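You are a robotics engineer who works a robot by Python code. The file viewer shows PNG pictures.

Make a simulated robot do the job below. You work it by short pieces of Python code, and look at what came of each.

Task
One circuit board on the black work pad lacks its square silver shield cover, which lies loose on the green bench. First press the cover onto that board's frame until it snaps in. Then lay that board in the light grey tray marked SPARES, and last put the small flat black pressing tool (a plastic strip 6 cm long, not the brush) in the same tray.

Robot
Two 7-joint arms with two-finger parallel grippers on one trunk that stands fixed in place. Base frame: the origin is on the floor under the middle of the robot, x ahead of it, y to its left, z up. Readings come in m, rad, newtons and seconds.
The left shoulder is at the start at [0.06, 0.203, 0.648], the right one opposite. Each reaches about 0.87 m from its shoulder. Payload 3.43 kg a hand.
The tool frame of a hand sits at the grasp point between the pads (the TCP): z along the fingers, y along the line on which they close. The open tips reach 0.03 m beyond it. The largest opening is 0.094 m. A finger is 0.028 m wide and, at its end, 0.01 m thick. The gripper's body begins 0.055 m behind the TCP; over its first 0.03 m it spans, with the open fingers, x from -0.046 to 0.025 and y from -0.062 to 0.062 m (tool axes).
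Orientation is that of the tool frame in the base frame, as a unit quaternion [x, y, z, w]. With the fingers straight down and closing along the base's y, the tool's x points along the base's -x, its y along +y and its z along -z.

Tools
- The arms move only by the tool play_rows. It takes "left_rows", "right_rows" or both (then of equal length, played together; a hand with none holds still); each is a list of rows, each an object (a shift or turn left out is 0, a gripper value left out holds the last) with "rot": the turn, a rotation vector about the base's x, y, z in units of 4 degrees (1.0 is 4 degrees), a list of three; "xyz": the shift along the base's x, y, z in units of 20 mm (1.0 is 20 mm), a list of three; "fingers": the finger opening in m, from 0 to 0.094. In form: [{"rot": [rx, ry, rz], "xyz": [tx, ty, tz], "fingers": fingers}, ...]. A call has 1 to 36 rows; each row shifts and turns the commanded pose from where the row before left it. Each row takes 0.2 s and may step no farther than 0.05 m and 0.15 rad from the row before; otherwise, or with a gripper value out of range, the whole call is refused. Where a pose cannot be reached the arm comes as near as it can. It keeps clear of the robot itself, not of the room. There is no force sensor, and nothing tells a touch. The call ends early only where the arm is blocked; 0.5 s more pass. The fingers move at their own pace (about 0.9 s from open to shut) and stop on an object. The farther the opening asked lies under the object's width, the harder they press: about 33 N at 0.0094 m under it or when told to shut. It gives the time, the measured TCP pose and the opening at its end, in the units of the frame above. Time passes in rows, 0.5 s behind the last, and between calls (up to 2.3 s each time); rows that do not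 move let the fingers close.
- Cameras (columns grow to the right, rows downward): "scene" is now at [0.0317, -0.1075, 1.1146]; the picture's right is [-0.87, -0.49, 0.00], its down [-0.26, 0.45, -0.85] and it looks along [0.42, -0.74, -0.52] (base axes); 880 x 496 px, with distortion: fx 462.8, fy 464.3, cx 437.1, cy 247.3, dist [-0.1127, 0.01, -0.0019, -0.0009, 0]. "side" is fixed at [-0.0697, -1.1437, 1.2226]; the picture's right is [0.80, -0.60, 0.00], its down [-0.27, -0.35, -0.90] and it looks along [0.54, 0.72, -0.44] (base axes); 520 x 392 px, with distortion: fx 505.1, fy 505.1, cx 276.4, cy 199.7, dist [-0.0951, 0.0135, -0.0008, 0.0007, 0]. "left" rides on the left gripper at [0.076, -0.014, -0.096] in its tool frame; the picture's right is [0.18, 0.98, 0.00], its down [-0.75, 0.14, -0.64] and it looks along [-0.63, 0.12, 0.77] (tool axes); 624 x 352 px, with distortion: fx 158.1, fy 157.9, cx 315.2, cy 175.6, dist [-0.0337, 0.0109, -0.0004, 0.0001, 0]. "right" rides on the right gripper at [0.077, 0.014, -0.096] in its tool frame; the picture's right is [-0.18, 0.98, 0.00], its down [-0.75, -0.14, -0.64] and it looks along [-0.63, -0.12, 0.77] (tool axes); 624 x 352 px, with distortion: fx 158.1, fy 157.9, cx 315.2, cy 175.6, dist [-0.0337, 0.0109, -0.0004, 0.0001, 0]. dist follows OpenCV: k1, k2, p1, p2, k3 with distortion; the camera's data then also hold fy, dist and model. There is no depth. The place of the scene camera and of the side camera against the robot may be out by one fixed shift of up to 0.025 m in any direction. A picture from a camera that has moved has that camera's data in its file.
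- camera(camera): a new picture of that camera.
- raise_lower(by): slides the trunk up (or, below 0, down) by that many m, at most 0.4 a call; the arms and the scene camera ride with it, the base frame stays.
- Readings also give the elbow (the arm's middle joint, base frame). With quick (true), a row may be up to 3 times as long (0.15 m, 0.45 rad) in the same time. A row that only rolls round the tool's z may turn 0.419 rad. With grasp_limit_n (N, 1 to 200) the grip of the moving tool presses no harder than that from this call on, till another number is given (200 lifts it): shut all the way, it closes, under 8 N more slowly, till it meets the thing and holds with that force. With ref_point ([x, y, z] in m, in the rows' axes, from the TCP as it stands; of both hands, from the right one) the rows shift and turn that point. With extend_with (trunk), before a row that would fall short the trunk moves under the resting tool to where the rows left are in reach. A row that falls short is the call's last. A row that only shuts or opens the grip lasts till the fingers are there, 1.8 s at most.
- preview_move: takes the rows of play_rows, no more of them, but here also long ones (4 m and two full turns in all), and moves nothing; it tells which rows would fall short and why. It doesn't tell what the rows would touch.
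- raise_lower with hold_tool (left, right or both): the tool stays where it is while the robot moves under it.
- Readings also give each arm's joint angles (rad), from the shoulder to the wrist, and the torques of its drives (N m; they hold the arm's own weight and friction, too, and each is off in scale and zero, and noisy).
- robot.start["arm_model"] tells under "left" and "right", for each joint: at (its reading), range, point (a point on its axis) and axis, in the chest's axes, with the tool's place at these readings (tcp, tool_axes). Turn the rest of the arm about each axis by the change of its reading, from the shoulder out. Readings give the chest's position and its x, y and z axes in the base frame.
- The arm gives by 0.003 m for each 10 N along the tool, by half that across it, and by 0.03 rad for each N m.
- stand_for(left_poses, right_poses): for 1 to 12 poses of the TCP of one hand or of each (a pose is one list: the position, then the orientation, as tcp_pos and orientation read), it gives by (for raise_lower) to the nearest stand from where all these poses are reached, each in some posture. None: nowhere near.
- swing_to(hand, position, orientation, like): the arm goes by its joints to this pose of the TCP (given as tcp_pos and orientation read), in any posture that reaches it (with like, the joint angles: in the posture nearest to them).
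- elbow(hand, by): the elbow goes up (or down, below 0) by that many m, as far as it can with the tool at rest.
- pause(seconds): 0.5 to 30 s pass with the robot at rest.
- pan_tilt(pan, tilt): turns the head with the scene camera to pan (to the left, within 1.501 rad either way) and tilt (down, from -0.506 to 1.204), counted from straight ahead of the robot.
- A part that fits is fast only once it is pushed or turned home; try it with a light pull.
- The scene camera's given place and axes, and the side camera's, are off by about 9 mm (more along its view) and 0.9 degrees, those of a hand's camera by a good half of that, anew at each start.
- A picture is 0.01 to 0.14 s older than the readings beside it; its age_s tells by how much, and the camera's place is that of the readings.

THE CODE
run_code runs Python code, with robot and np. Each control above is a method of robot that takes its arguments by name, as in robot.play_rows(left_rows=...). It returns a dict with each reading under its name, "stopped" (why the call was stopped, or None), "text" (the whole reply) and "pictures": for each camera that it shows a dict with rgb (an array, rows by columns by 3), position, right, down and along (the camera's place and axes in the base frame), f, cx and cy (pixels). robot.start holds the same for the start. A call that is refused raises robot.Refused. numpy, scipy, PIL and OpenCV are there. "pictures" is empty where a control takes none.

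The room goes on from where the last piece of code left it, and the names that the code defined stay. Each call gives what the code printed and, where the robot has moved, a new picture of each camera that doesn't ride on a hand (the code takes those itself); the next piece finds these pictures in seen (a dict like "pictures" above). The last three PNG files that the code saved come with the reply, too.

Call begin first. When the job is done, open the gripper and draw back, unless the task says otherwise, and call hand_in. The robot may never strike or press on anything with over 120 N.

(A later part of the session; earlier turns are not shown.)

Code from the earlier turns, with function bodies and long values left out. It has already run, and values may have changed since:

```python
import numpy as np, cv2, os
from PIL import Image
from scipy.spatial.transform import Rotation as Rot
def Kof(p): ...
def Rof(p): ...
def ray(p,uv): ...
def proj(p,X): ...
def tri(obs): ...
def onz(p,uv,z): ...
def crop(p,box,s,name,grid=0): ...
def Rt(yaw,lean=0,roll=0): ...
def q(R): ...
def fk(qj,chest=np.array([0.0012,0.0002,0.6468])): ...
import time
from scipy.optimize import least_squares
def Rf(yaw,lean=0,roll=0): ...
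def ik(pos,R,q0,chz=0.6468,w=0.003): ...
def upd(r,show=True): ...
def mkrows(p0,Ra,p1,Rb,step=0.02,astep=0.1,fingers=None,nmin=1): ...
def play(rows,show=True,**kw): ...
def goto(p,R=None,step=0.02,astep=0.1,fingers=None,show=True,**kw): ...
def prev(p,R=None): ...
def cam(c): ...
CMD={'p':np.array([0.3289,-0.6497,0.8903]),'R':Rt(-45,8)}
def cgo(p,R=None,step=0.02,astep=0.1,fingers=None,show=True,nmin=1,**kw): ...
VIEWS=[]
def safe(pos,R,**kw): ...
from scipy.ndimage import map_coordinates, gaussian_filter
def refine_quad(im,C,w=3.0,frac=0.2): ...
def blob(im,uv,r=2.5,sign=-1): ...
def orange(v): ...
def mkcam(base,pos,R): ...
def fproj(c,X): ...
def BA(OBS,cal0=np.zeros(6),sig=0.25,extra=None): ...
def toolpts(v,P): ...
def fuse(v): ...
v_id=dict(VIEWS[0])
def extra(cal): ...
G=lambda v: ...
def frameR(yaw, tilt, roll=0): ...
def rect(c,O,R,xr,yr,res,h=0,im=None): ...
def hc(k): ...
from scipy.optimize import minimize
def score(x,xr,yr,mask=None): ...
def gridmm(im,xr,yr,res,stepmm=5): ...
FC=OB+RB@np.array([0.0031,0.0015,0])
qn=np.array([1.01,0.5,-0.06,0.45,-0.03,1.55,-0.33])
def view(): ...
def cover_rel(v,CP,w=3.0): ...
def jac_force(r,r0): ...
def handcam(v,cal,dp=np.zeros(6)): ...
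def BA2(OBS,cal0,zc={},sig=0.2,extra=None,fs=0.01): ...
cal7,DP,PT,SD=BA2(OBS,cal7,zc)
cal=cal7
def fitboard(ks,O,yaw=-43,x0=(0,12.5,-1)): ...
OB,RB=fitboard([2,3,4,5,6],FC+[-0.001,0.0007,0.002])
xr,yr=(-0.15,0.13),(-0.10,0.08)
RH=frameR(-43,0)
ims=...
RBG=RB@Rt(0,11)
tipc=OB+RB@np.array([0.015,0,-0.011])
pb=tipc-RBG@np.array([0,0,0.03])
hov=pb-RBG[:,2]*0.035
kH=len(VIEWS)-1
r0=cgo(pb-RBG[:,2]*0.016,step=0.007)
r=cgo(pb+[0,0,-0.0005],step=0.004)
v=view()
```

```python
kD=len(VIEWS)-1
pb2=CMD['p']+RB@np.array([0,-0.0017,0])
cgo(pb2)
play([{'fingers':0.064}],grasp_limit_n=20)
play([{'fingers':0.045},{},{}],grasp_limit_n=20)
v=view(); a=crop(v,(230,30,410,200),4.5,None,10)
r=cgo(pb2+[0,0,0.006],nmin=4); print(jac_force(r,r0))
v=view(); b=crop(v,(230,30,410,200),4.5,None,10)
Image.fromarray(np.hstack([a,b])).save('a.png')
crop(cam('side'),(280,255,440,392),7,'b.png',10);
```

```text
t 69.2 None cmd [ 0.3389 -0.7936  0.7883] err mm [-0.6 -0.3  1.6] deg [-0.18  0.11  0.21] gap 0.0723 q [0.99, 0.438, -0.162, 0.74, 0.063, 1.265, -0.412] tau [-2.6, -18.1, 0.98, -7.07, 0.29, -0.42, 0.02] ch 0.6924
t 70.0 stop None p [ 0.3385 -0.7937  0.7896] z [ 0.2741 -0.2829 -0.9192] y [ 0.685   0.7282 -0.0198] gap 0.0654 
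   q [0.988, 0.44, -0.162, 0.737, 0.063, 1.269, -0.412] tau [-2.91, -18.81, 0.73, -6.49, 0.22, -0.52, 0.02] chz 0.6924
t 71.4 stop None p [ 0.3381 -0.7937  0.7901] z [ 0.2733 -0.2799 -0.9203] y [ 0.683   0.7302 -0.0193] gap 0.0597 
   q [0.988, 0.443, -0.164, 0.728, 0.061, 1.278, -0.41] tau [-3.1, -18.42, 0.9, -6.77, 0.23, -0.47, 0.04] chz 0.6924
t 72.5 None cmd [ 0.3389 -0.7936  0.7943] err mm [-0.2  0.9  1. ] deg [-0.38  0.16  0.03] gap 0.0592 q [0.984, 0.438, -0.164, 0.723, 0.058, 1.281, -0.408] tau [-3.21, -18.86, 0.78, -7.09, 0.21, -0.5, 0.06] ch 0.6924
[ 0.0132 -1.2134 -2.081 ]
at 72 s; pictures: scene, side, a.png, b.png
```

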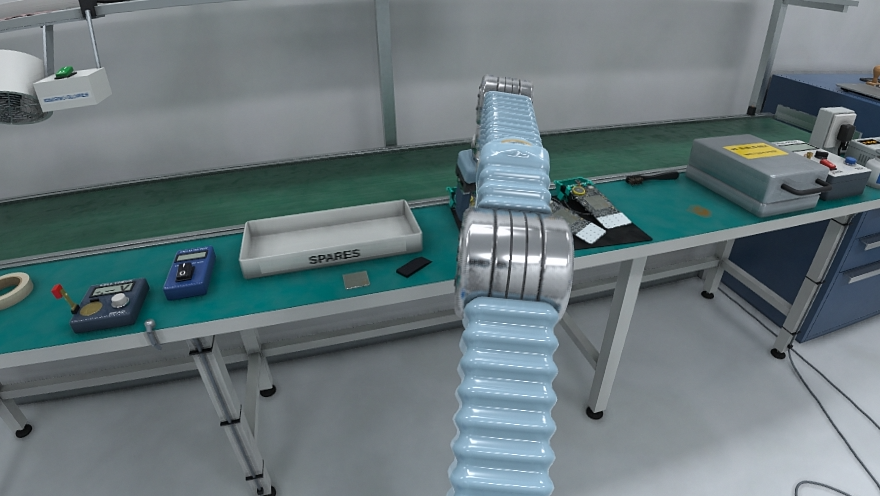

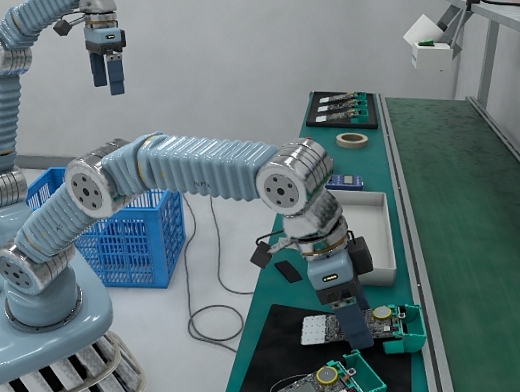

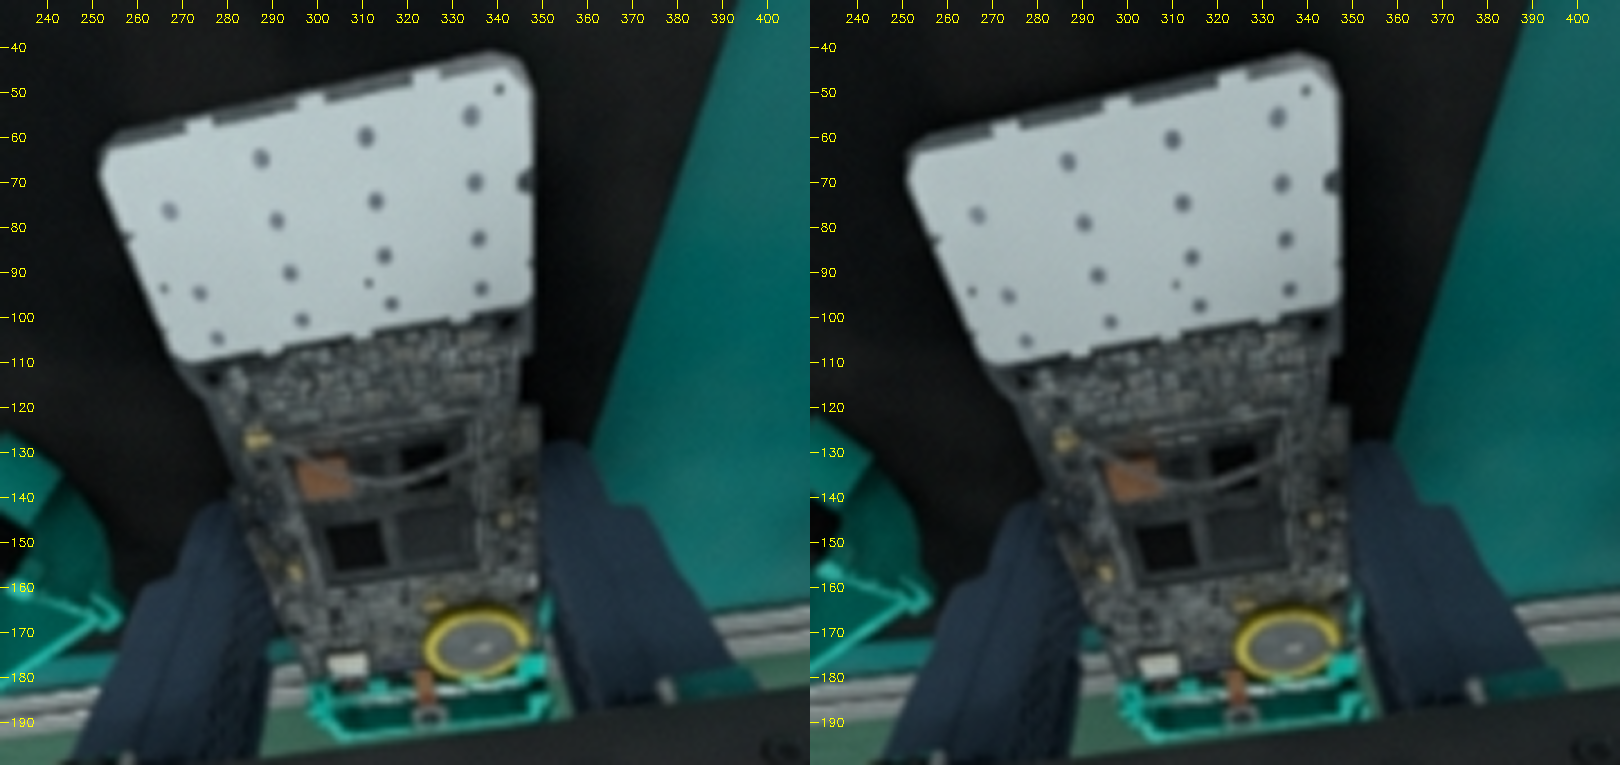

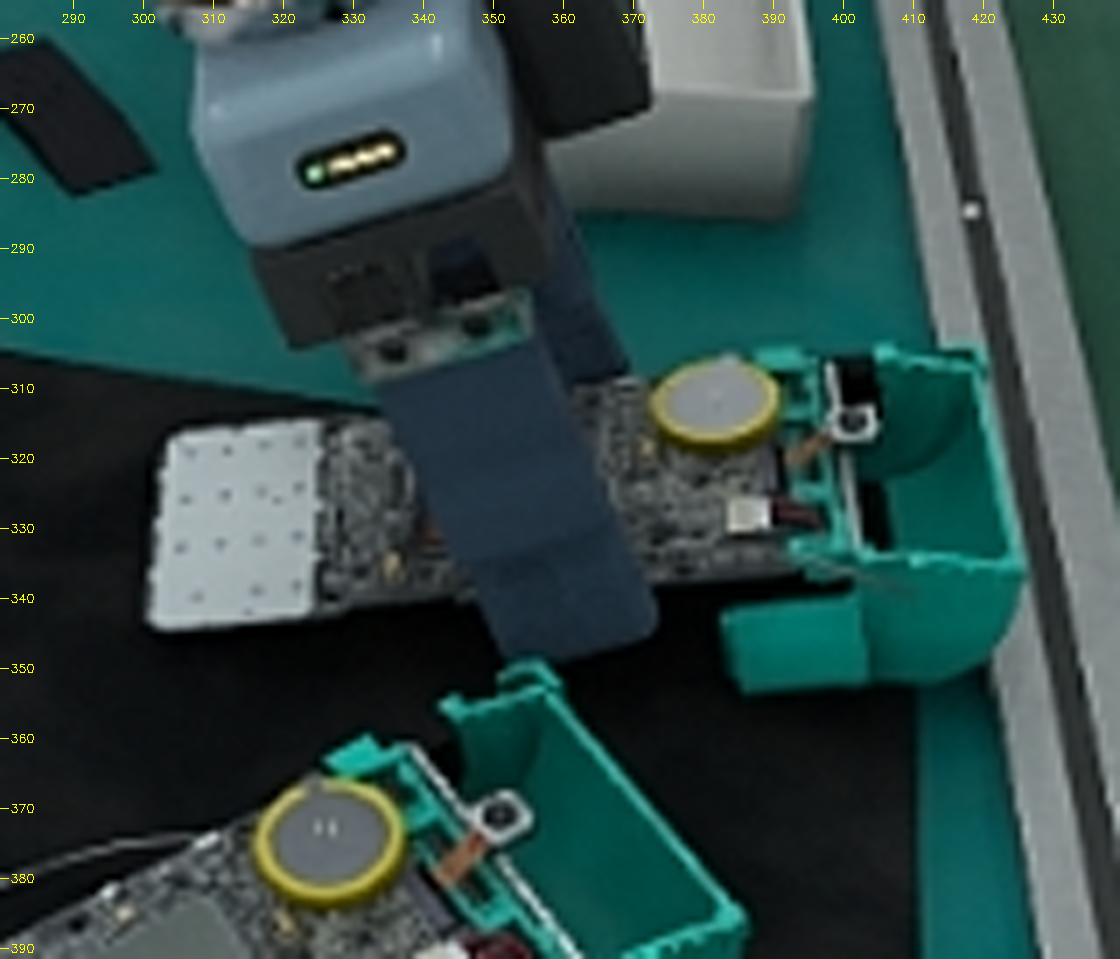

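```python
def enh(im,g=2.0): return np.clip(im.astype(float)*g,0,255).astype(np.uint8)
a=crop(enh(VIEWS[kD]['rgb']),(265,100,365,200),8,None,10); b=crop(enh(VIEWS[-1]['rgb']),(265,100,365,200),8,None,10)
Image.fromarray(np.hstack([a,b])).save('a.png')
a=crop(enh(VIEWS[5]['rgb'],1.6),(130,0,380,200),4,None,10); b=crop(enh(VIEWS[0]['rgb'],1.6),(110,100,310,210),4,None,10)
Image.fromarray(np.hstack([a,np.vstack([b,np.zeros((360,800,3),np.uint8)])])).save('b.png')
```

```text
at 72 s; pictures: a.png, b.png
```

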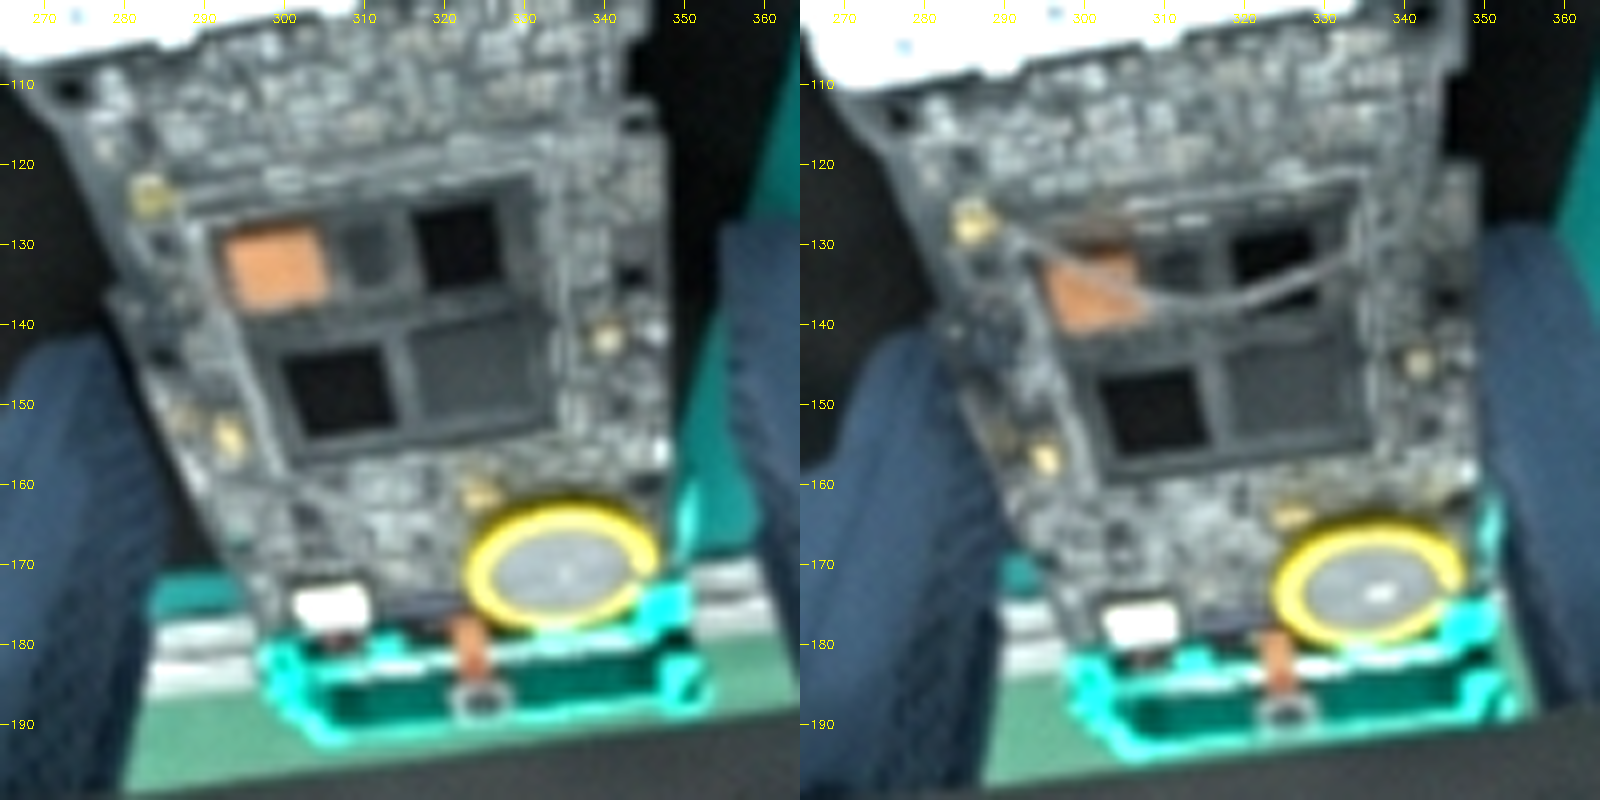

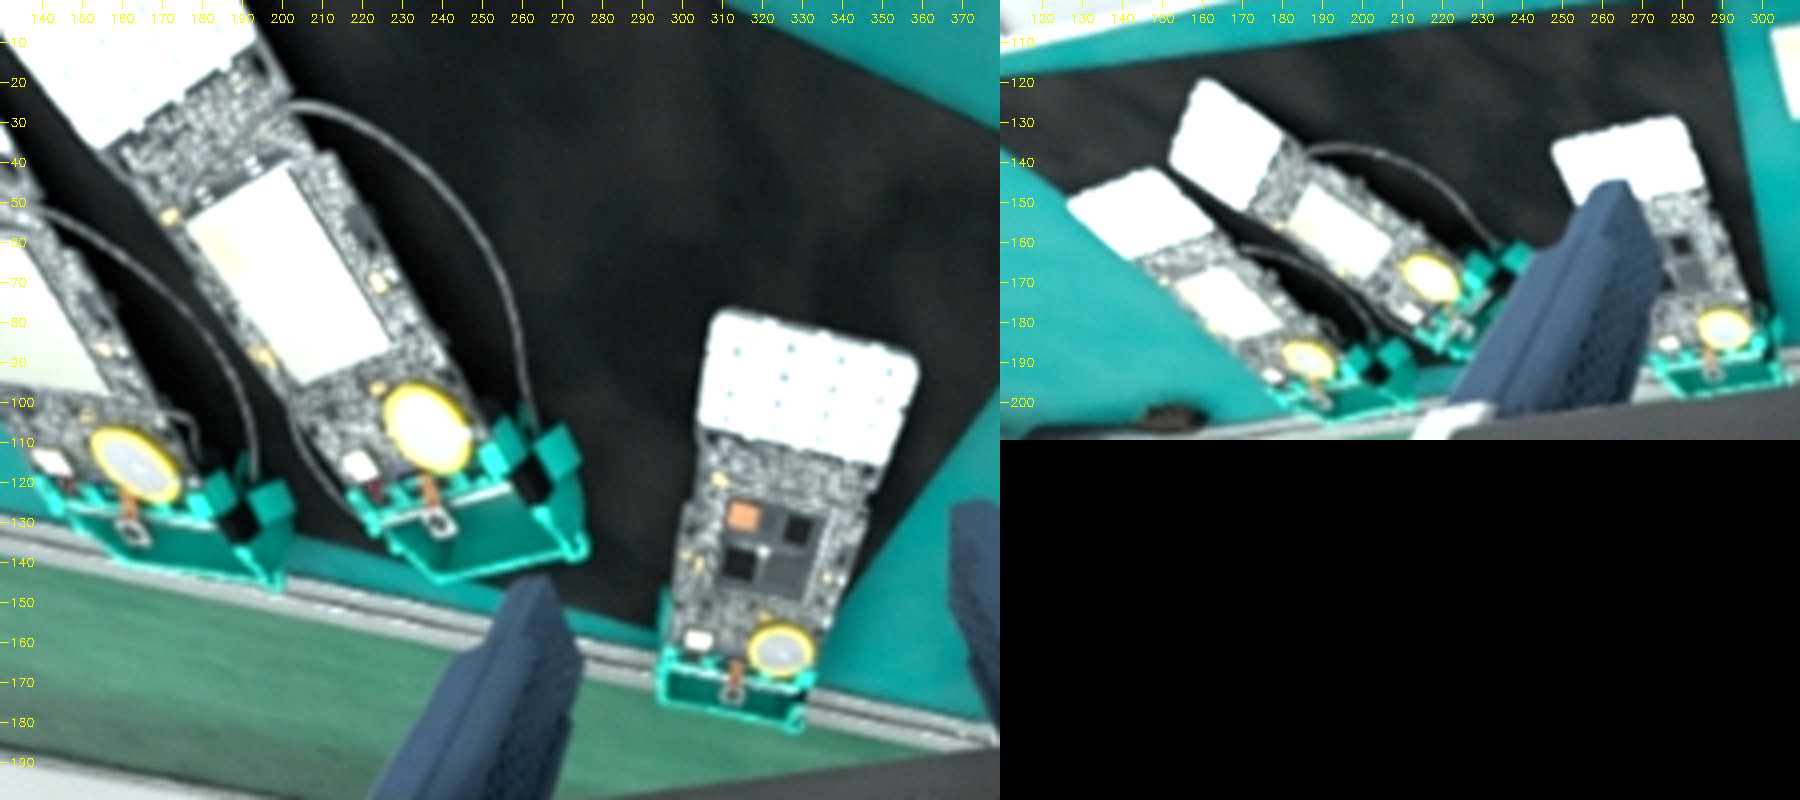

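```python
p=CMD['p']+RH@np.array([-0.038,0.003,0])
r0b=cgo(p,step=0.006)
for dz in np.arange(-0.002,-0.0095,-0.0015):
    r=cgo(p+[0,0,dz],show=False); v=view()
    F=jac_force(r,r0b)
    print(round(dz,4),'meas',v['mp'],'F',F.round(1),r['right_finger_gap'],r['stopped'])
    if F[2]>3: break
a=crop(enh(v['rgb'],1.5),(230,30,410,200),4.5,None,10)
play([{'fingers':0.064},{}]); play([{'fingers':0.072},{}])
v=view(); b=crop(enh(v['rgb'],1.5),(230,30,410,200),4.5,None,10)
Image.fromarray(np.hstack([a,b])).save('a.png')
crop(cam('side'),(260,255,420,392),7,'b.png',10);
```

```text
t 74.3 None cmd [ 0.3131 -0.7655  0.7943] err mm [-0.8  1.   2.3] deg [-0.38  0.16  0.03] gap 0.0592 q [0.97, 0.265, -0.171, 1.016, 0.042, 1.157, -0.424] tau [-3.03, -17.37, 1.0, -7.14, 0.16, -0.61, 0.09] ch 0.6924
-0.002 meas [ 0.3122 -0.7651  0.7949] F [-0.5  1.   0.8] 0.0592 None
-0.0035 meas [ 0.3128 -0.7653  0.7929] F [0.  0.1 0.4] 0.0592 None
-0.005 meas [ 0.313  -0.766   0.7905] F [ 0.1 -0.1  0.1] 0.0592 None
-0.0065 meas [ 0.3121 -0.7649  0.7903] F [ 0.3 -0.8  1.8] 0.0592 None
-0.008 meas [ 0.312  -0.7648  0.7902] F [ 0.  -0.7  4.8] 0.0592 None
t 78.5 stop None p [ 0.3122 -0.765   0.7878] z [ 0.2754 -0.2836 -0.9185] y [ 0.6863  0.7271 -0.0187] gap 0.0634 
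   q [0.974, 0.269, -0.171, 1.037, 0.047, 1.14, -0.429] tau [-2.6, -16.27, 0.94, -7.25, 0.16, -0.4, 0.06] chz 0.6924
t 79.3 stop None p [ 0.3126 -0.765   0.7877] z [ 0.2745 -0.2812 -0.9196] y [ 0.6861  0.7273 -0.0176] gap 0.0715 
   q [0.972, 0.271, -0.171, 1.035, 0.047, 1.141, -0.428] tau [-2.4, -16.66, 1.13, -6.87, 0.22, -0.46, 0.03] chz 0.6924
at 79 s; pictures: scene, side, a.png, b.png
```

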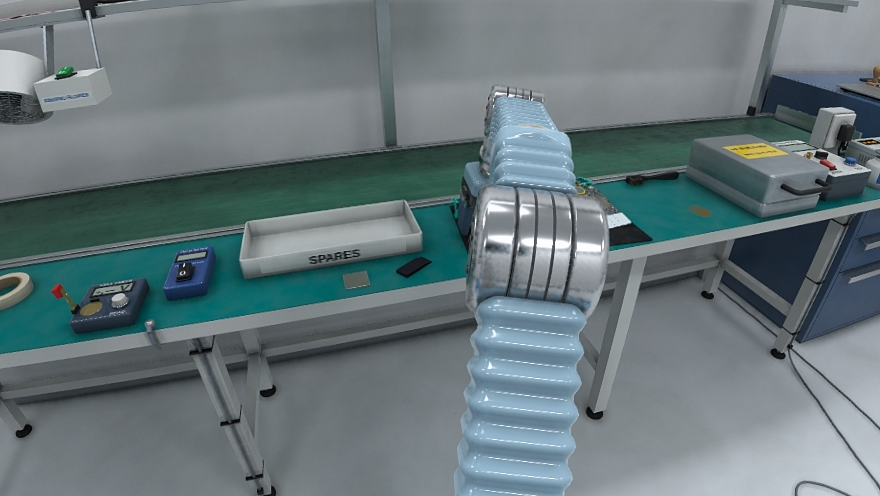

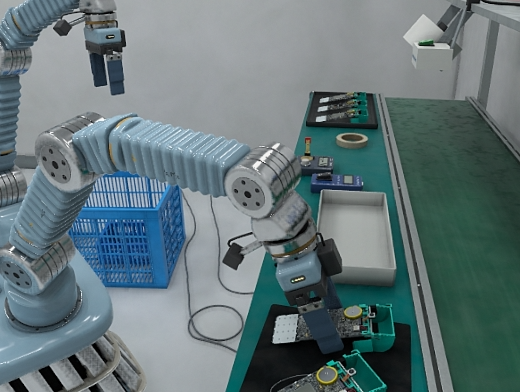

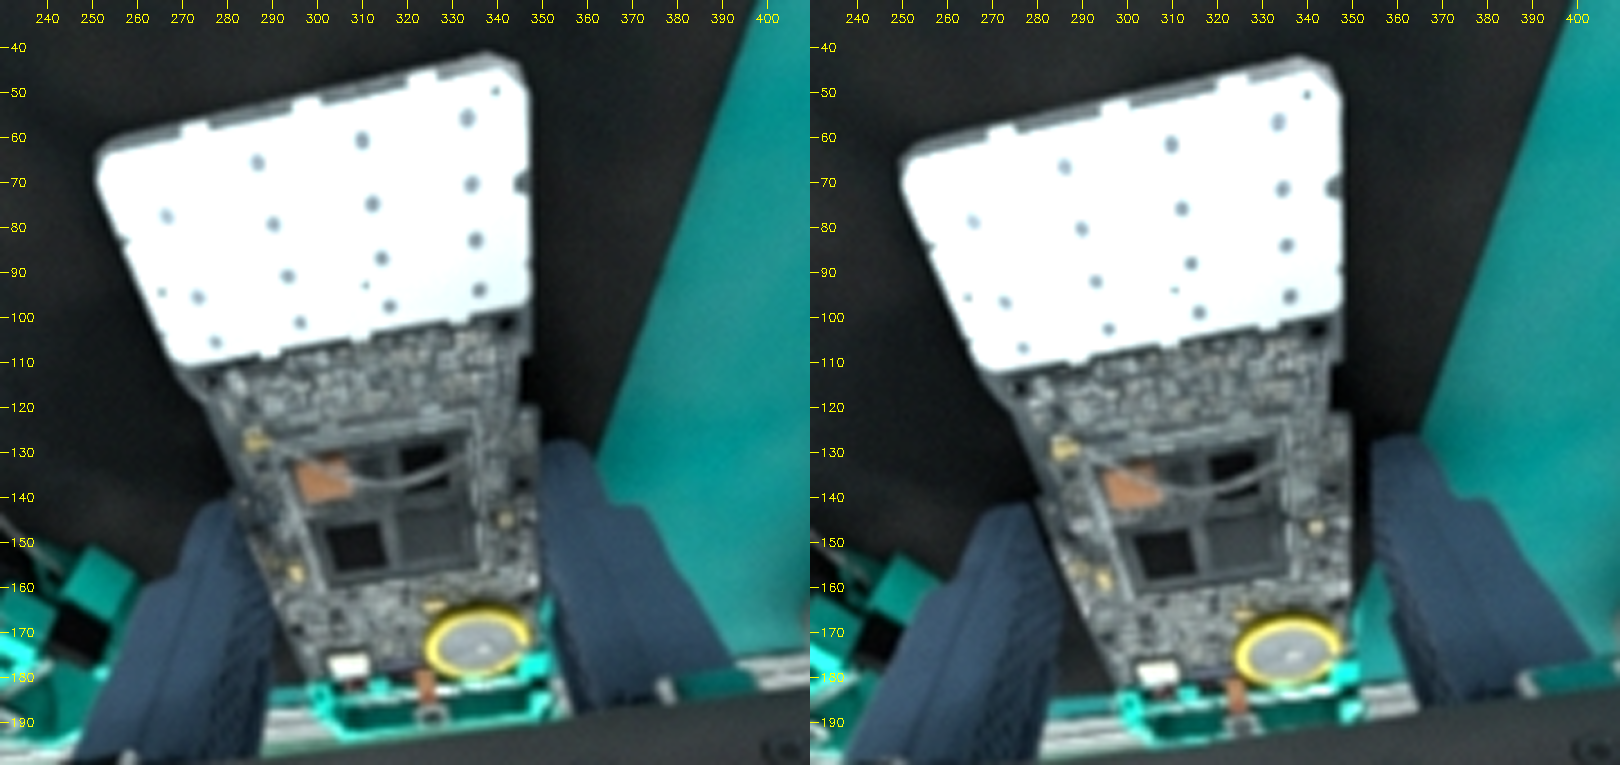

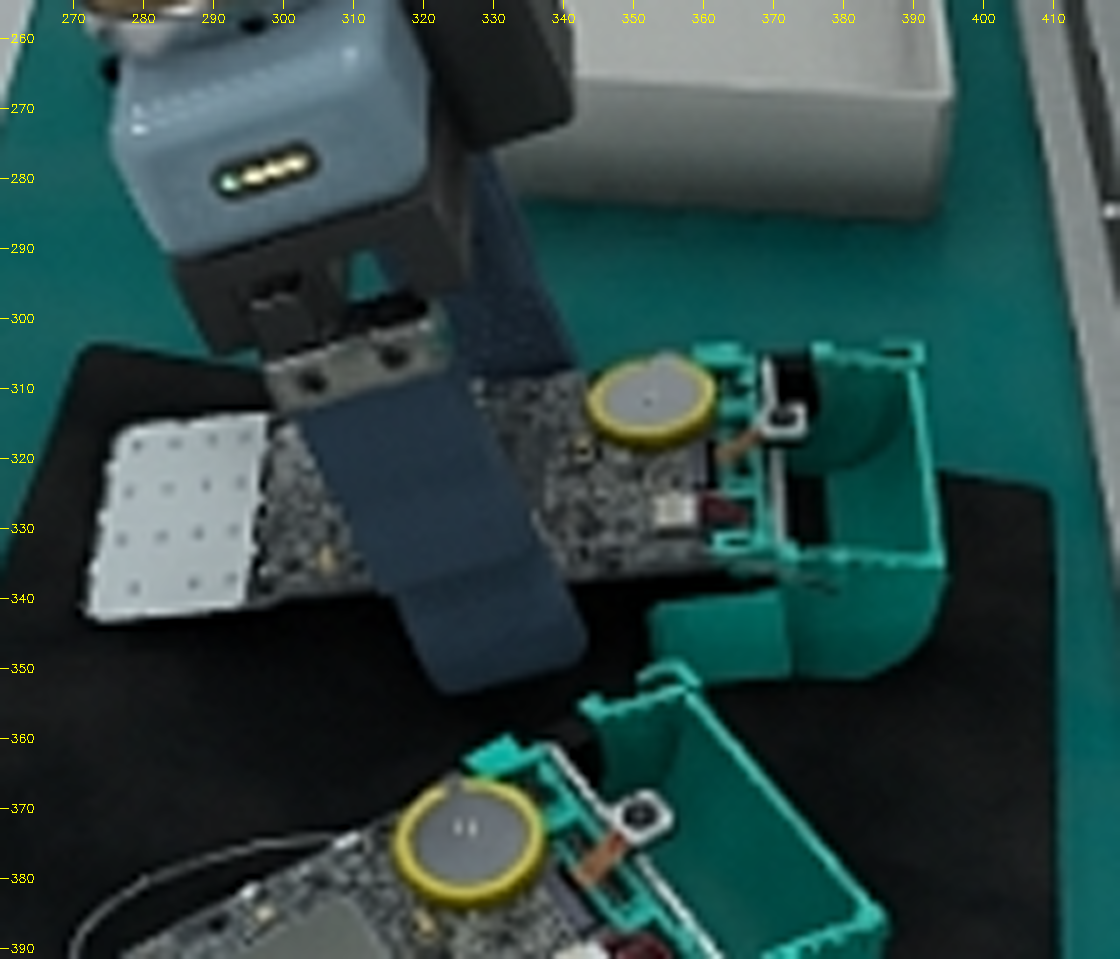

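```python
kE=len(VIEWS)-1
p=CMD['p'].copy()
cgo(p-RBG[:,2]*0.035,step=0.008); view()
OBn=OB+RH@np.array([-0.034,0.003,0])
safe(OBn+[0,0,0.055],Rt(-43,10)); view()
safe(OBn+RH@[0,-0.01,0.06],Rt(-95,8,8),astep=0.12); view()
safe(OBn+RH@[-0.01,0.0,0.06],Rt(10,5,-15),astep=0.12); view()
kF=len(VIEWS)
safe([0.33,-0.62,0.87],Rt(-43,5),astep=0.12); view()
ims=[]
for v in VIEWS[kE+1:kF]:
    u=fproj(handcam(v,cal),OBn)[0].astype(int); ims.append(crop(enh(v['rgb'],1.8),(u[0]-50,u[1]-45,u[0]+50,u[1]+45),7,None,10))
Image.fromarray(np.vstack([np.hstack(ims[:2]),np.hstack(ims[2:4])])).save('a.png')
sd=cam('side'); crop(enh(sd['rgb'],1.6),(265,290,405,360),12,'b.png',10);
```

```text
t 80.7 None cmd [ 0.3034 -0.7556  0.8185] err mm [-1.7  0.5  1.2] deg [-0.09  0.16 -0.15] gap 0.0715 q [0.967, 0.232, -0.175, 0.997, 0.04, 1.218, -0.426] tau [-2.04, -16.09, 1.05, -6.48, 0.25, -0.45, -0.01] ch 0.6924
t 81.8 None cmd [ 0.3132 -0.7637  0.8238] err mm [-1.1  0.3  0.8] deg [-1.06 -1.05  0.18] gap 0.0715 q [1.025, 0.625, -0.138, 0.213, 0.007, 1.803, -0.391] tau [-3.29, -19.36, 0.16, -5.56, 0.04, -0.33, 0.08] ch 0.6915
t 84.4 None cmd [ 0.3064 -0.771   0.8288] err mm [-2.5  3.6 -0. ] deg [-1.42  0.06  0.02] gap 0.0715 q [0.993, 0.583, -0.281, 0.29, 0.084, 1.745, 0.475] tau [-2.9, -18.49, 0.19, -5.85, 0.07, -0.27, 0.01] ch 0.6914
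t 88.2 None cmd [ 0.3059 -0.7569  0.8288] err mm [-3.   2.3  0.5] deg [-0.04 -1.25  0.78] gap 0.0715 q [1.016, 0.335, -0.033, 0.764, -0.136, 1.445, -1.271] tau [-2.81, -17.03, 0.98, -6.58, 0.04, -0.33, 0.08] ch 0.6909
t 90.4 None cmd [ 0.33 -0.62  0.87] err mm [-3.7  4.1 -0.7] deg [-0.94 -0.79  0.09] gap 0.0715 q [0.71, 0.096, -0.068, 1.073, -0.236, 1.607, -0.094] tau [-2.5, -12.73, 2.01, -6.44, 0.12, -0.07, 0.01] ch 0.6909
at 90 s; pictures: scene, side, a.png, b.png
```

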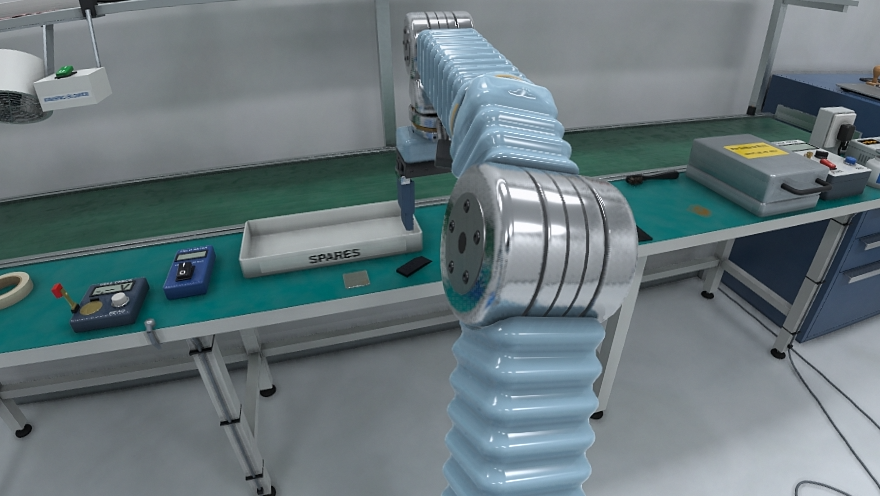

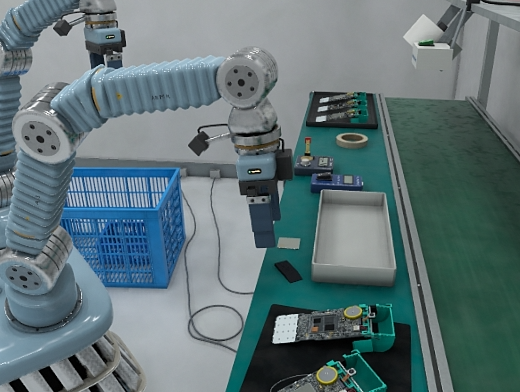

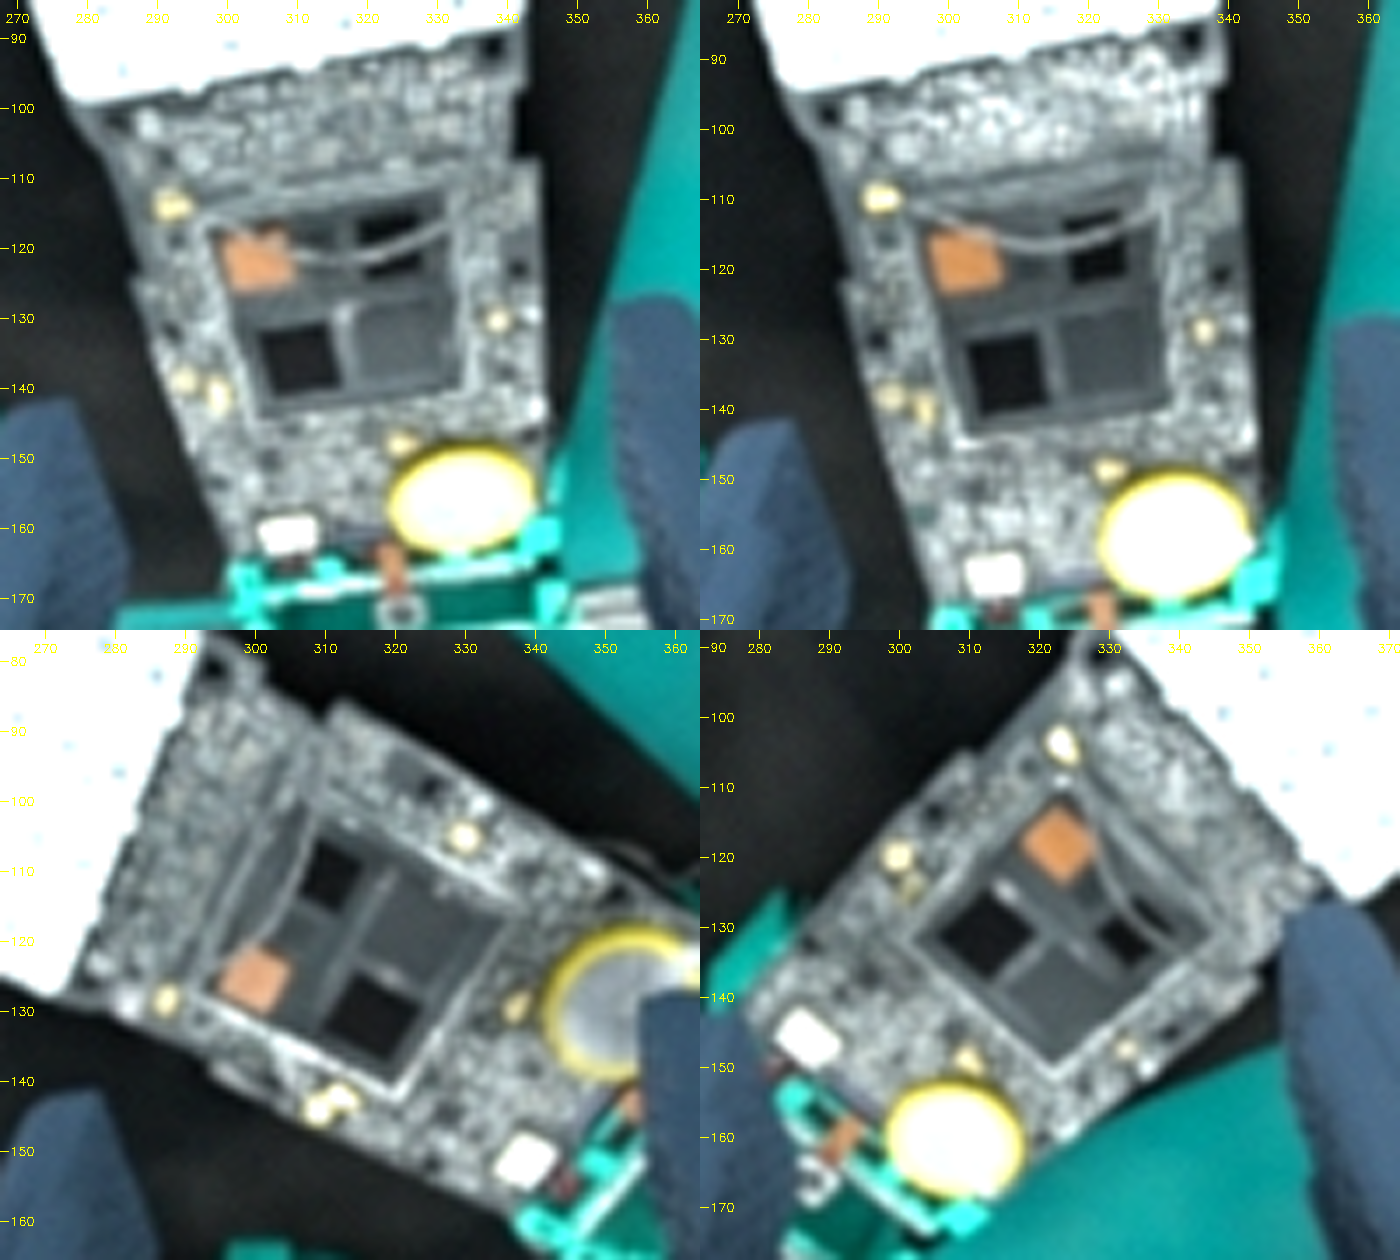

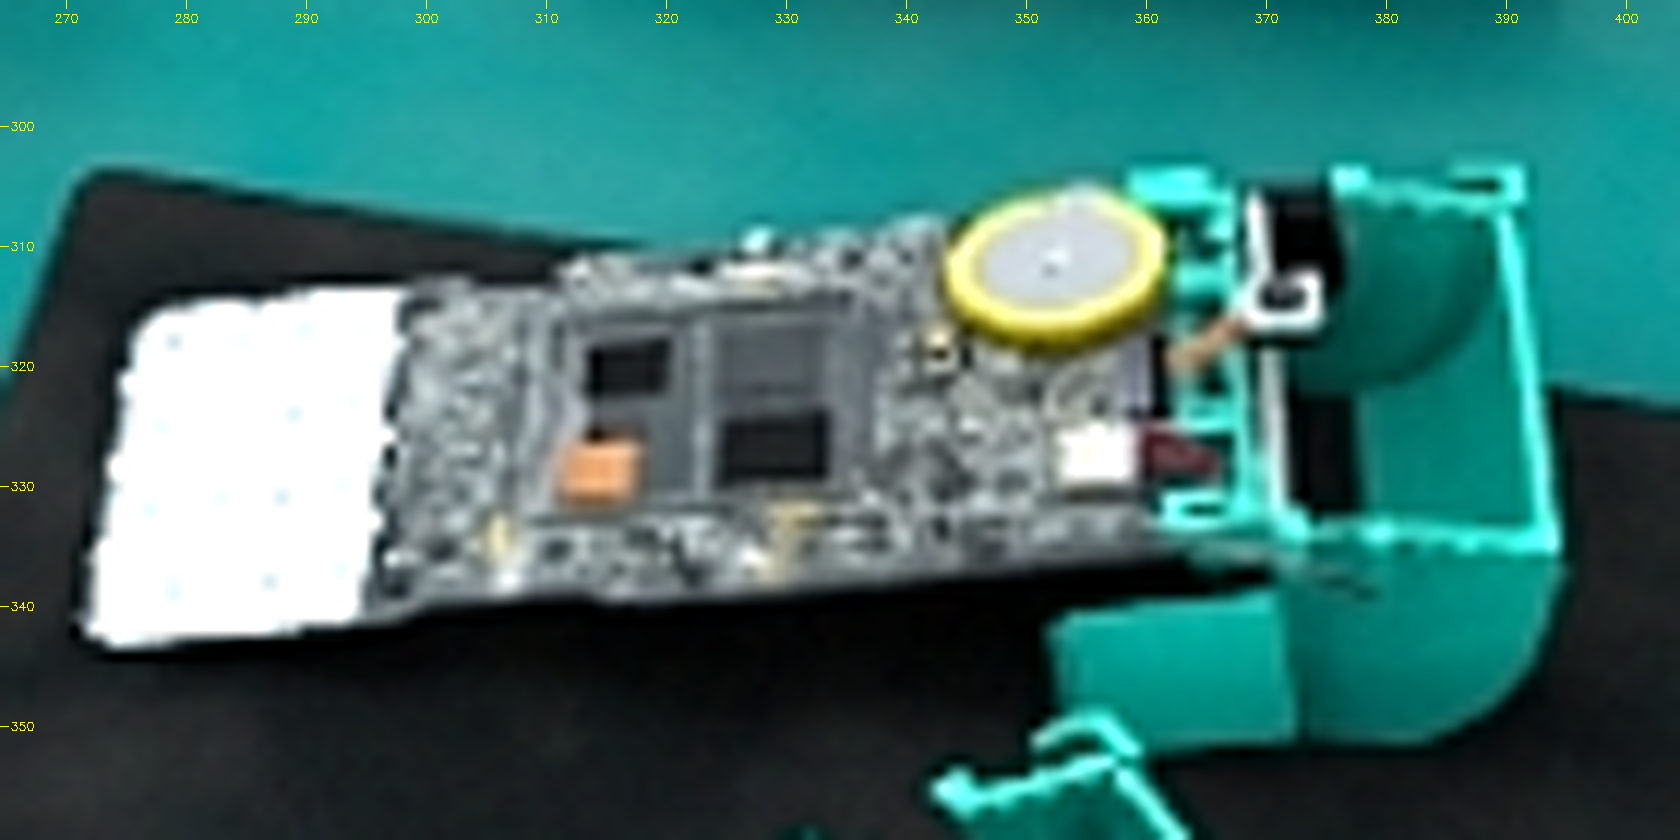

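```python
# board model in board coordinates (old pose)
def blobs_board(v,c,O,R,model,maxd=1.5):
    out={}; g=G(v)
    for n,X in model.items():
        uv=fproj(c,O+R@X)[0]
        if not(5<uv[0]<619 and 4<uv[1]<345): continue
        sc=c['f']/np.linalg.norm(O+R@X-c['position'])*0.001
        if n[0]=='d':
            u,con=blob(g,uv,r=max(2.0,2.0*sc))
            if 8<con<90 and np.linalg.norm(u-uv)<maxd and map_coordinates(g,[[uv[1]],[uv[0]]],order=1)[0]>90: out[n]=u
        elif n=='or':
            u,con=blob(orange(v),uv,r=7.5*sc,sign=1)
            if con>25 and np.linalg.norm(u-uv)<maxd: out[n]=u
    return out
OB0,RB0=OB.copy(),RB.copy()
MODEL={n:RB0.T@(PT[n]-OB0) for n in PT if n[0]=='d' or n=='or'}
for n in MODEL: print(n,(MODEL[n]*1000).round(1))
# template of the whole board for a photometric fit
TX,TY,TRES=(-0.068,0.05),(-0.027,0.027),0.0005
def hp(a): return gaussian_filter(a,1)-gaussian_filter(a,6)
TEMP=np.mean([hp(rect(hc(k),OB0,RB0,TX,TY,TRES,0,np.log(G(VIEWS[k])+20).astype(np.float32))) for k in (3,4,5)],0)
XS,YS=np.meshgrid(np.arange(TX[0],TX[1],TRES),np.arange(TY[1],TY[0],-TRES))
def fit_pose(vs,O,R,mask=None,free=(0,1,2,3,4,5),step=1.5,cams=None):
    gs=[np.log(G(v)+20).astype(np.float32) for v in vs]; cs=cams or [handcam(v,cal) for v in vs]
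    m=np.ones_like(TEMP,bool) if mask is None else mask
    t=TEMP[m]-TEMP[m].mean(); t/=np.linalg.norm(t)
    def pose(y):
        x=np.zeros(6);x[list(free)]=y
        return O+R@x[:3]/1000,R@Rot.from_rotvec(np.radians(x[3:])).as_matrix()
    def sc(y):
        O_,R_=pose(y);s=0
        for c,g in zip(cs,gs):
            a=hp(rect(c,O_,R_,TX,TY,TRES,0,g))[m];a=a-a.mean();s-=a@t/np.linalg.norm(a)
        return s/len(cs)
    n=len(free);y=np.zeros(n)
    for st in (step,0.4):
        s_=minimize(sc,y,method='Nelder-Mead',options=dict(initial_simplex=np.vstack([y,y+st*np.eye(n)]),xatol=0.02,fatol=1e-5));y=s_.x
    return (*pose(y),s_.fun)
vs=VIEWS[kE+1:kF]
O1,R1,sc_=fit_pose(vs,OBn,RB0); print(O1,Rot.from_matrix(R1).as_euler('ZYX',degrees=True),sc_)
cams=[]
for v in vs:
    O_,R_,s_=fit_pose([v],O1,R1,free=(0,1,2,5),step=0.7); print((R1.T@(O_-O1)*1000).round(2),s_)
    c=handcam(v,cal); c['position']=c['position']-(O_-O1); cams.append(c)
xr,yr=(-0.04,0.02),(-0.032,0.036)
rows=[]
for h in (0,0.003,0.006):
    rows.append(np.hstack([gridmm(enh(rect(c,O1,R1,xr,yr,0.00015,h),1.7),xr,yr,0.00015) for c in cams]))
Image.fromarray(np.vstack(rows)).save('a.png')
```

```text
d00 [-63.4  21.1  -0.2]
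d01 [-63.5   7.1  -0.6]
d02 [-63.5  -7.2  -0.8]
d03 [-59.6 -21.7  -0.7]
d04 [-55.7  -7.2  -0.8]
d05 [-55.6   7.1  -0.7]
d06 [-55.6  21.2  -0.3]
d07 [-48.1  21.1  -0.4]
d08 [-48.3   7.2  -0.2]
d09 [-48.3  -7.3  -0.9]
d10 [-47.9 -21.6  -0.9]
d11 [-40.6 -21.3  -0.5]
d12 [-41.2  -7.2  -0.2]
d13 [-41.    7.1  -0.4]
d14 [-40.8  21.1  -0.6]
or [-11.8 -10.4   0.6]
[ 0.3123 -0.765   0.7667] [-43.739  -13.7311  -0.7889] -0.8145691156387329
[-0.5  -0.3   0.82] -0.8813222646713257
[-0.24  0.61  1.74] -0.8692126870155334
[0.25 0.54 1.02] -0.8042092323303223
[-0.72 -0.5   0.97] -0.8420567512512207
at 90 s; pictures: a.png
```

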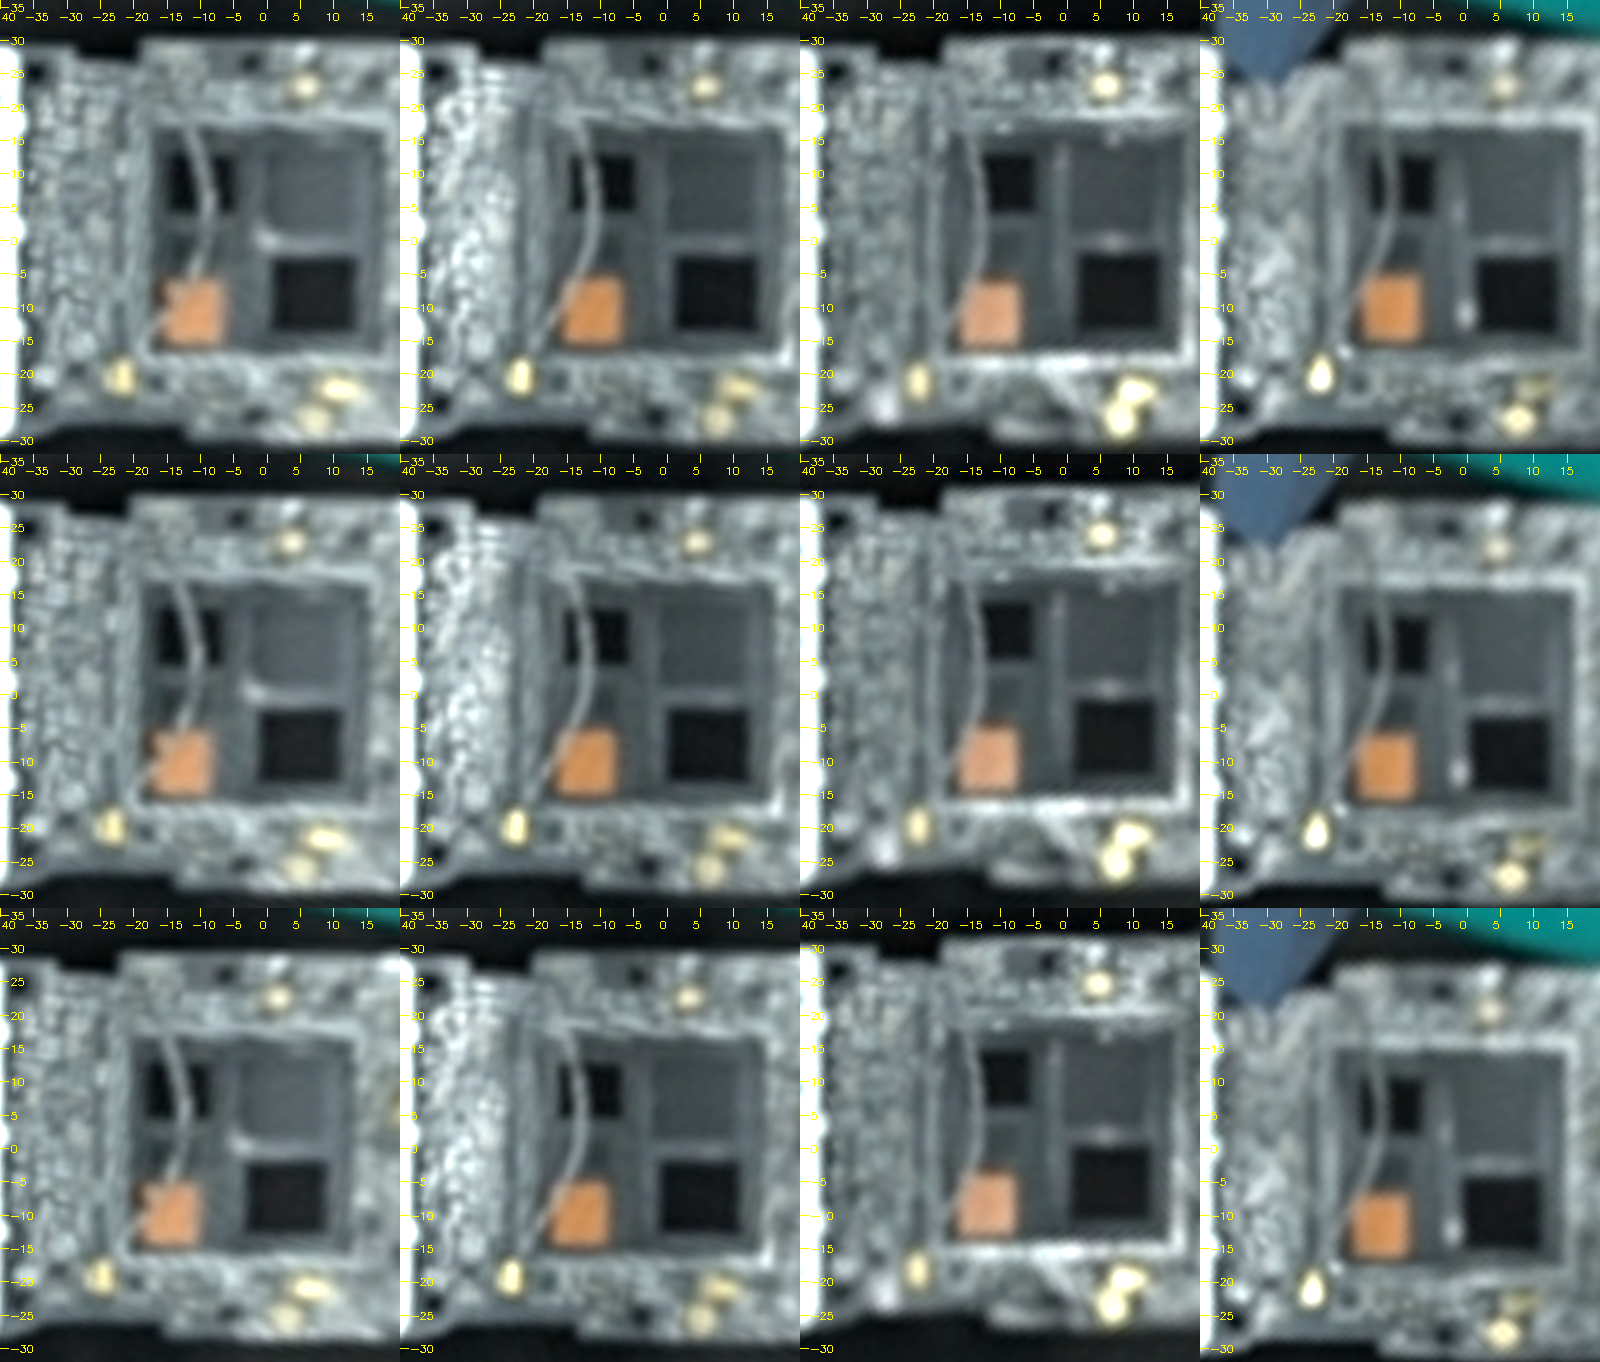

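```python
v=VIEWS[-1]
CMD['p']=v['mp'].copy(); CMD['R']=v['mR'].copy()
MASK=~((XS>-0.023)&(XS<-0.004)&(YS>-0.018))&(XS<0.027)
def finger_mask(v,c,O,R):
    # True where the board is not hidden by a finger
    g=v['r']['right_finger_gap']/2; im=np.zeros(v['rgb'].shape[:2],np.uint8); ci=handcam(v_id,cal)
    for s in (1,-1):
        P=np.array([[x,s*(g+t),z] for x in(-.016,.016) for t,z in((-.002,.032),(.012,.032),(-.002,-.05),(.019,-.05),(.019,.012))])
        cv2.fillConvexPoly(im,cv2.convexHull(fproj(ci,P).astype(np.int32)),255)
    im[180:]=255; im[:2]=255
    return im
def fit_board(vs,O,R,freeR=True,mask=MASK,covermask=None,iters=1):
    cs=[handcam(v,cal) for v in vs]; gs=[np.log(G(v)+20).astype(np.float32) for v in vs]
    def samp(c,g,O_,R_):
        P=O_+XS.reshape(-1,1)*R_[:,0]+YS.reshape(-1,1)*R_[:,1]; uv=fproj(c,P)
        return map_coordinates(g,[uv[:,1],uv[:,0]],order=1,cval=255).reshape(XS.shape)
    ms=[]
    for v,c in zip(vs,cs):
        fm=finger_mask(v,c,O,R)
        if covermask is not None: cv2.fillConvexPoly(fm,covermask.astype(np.int32),255)
        ms.append(mask&(samp(c,fm.astype(np.float32),O,R)<1))
    def hpm(a,m):
        a=np.where(m,a,0);w=m.astype(float)
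        b=gaussian_filter(a,1)/np.maximum(gaussian_filter(w,1),1e-3)-gaussian_filter(a,5)/np.maximum(gaussian_filter(w,5),1e-3); b=b[m]; return b/np.linalg.norm(b)
    ts=[hpm(TRAW,m) for m in ms]; n=len(vs)
    gs=[np.where(g>100,4,g) for g in gs]
    def f(x):
        R_=R@Rot.from_rotvec(np.radians(x[:3]-10)).as_matrix(); res=[]
        for i in range(n):
            a=np.clip(samp(cs[i],gs[i],O+R@(x[3+3*i:6+3*i]-10)/1000,R_),0,6); res.append(hpm(a,ms[i])-ts[i])
        res.append((x[:3]-10)*(0.002 if freeR else np.array([1,1,0.02])))
        return np.concatenate(res)
    s=least_squares(f,np.full(3+3*n,10.),diff_step=0.01,max_nfev=25)
    x=s.x-10; R_=R@Rot.from_rotvec(np.radians(x[:3])).as_matrix(); Os=np.array([O+R@x[3+3*i:6+3*i]/1000 for i in range(n)])
    return Os,R_,1-s.cost/n
TRAW=np.mean([rect(hc(k),OB0,RB0,TX,TY,TRES,0,np.log(G(VIEWS[k])+20).astype(np.float32)) for k in (3,4,5)],0)
t=time.time()
Os,R_,s_=fit_board(VIEWS[kH:kD+1],OB0,RB0); print(((Os-OB0)@RB0*1000).round(2),Rot.from_matrix(R_).as_euler('ZYX',degrees=True),s_,time.time()-t)
Os,R1,s_=fit_board(VIEWS[kE+1:kF],O1,R1); O1=Os.mean(0); print(O1,((Os-O1)@R1*1000).round(2),Rot.from_matrix(R1).as_euler('ZYX',degrees=True),s_)
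RS=R1@Rt(0,8)
def tcp_for_edge(xyz,R,O=None,RBo=None):
    O=O1 if O is None else O; RBo=R1 if RBo is None else RBo
    return O+RBo@np.array(xyz)/1000-R@np.array([0.014,0,0.03])
safe(tcp_for_edge([-7,3,45],RS),RS,fingers=0.004,step=0.025)
safe(tcp_for_edge([-7,3,15],RS),RS,step=0.01)
v=view(); Os,R_,s_=fit_board([v],O1,R1,False); print(((Os-O1)@R1*1000).round(2),s_)
crop(enh(v['rgb'],1.5),(250,50,390,190),7,'a.png',10);
```

```text
[[ 0.06  0.61 -0.71]
 [ 1.27  0.19 -0.7 ]
 [ 0.44  0.4  -2.38]
 [-0.57  0.58 -1.28]] [-43.0076 -12.3892  -0.7758] 0.9501467964854853 9.505473613739014
[ 0.3117 -0.7642  0.7686] [[-0.64 -0.34 -0.34]
 [ 0.05  0.6   0.56]
 [ 0.93  0.83 -0.22]
 [-0.34 -1.09  0.01]] [-43.8044 -12.1241  -0.784 ] 0.9208682237376733
t 92.0 None cmd [ 0.3048 -0.752   0.844 ] err mm [-0.1 -2.8  1.3] deg [-0.19  0.01  0.01] gap 0.0233 q [0.969, 0.305, -0.162, 0.778, 0.014, 1.408, -0.386] tau [-2.28, -16.75, 1.1, -6.83, 0.2, -0.32, 0.08] ch 0.6909
t 93.6 None cmd [ 0.3091 -0.7567  0.8147] err mm [ 1.2 -3.   0.6] deg [-0.2   0.04  0.16] gap 0.0038 q [0.967, 0.302, -0.164, 0.881, 0.014, 1.309, -0.389] tau [-2.54, -16.95, 0.95, -6.71, 0.18, -0.36, 0.03] ch 0.6909
[[-1.03 -0.56  0.19]] 0.9640714612398674
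at 94 s; pictures: scene, side, a.png
```

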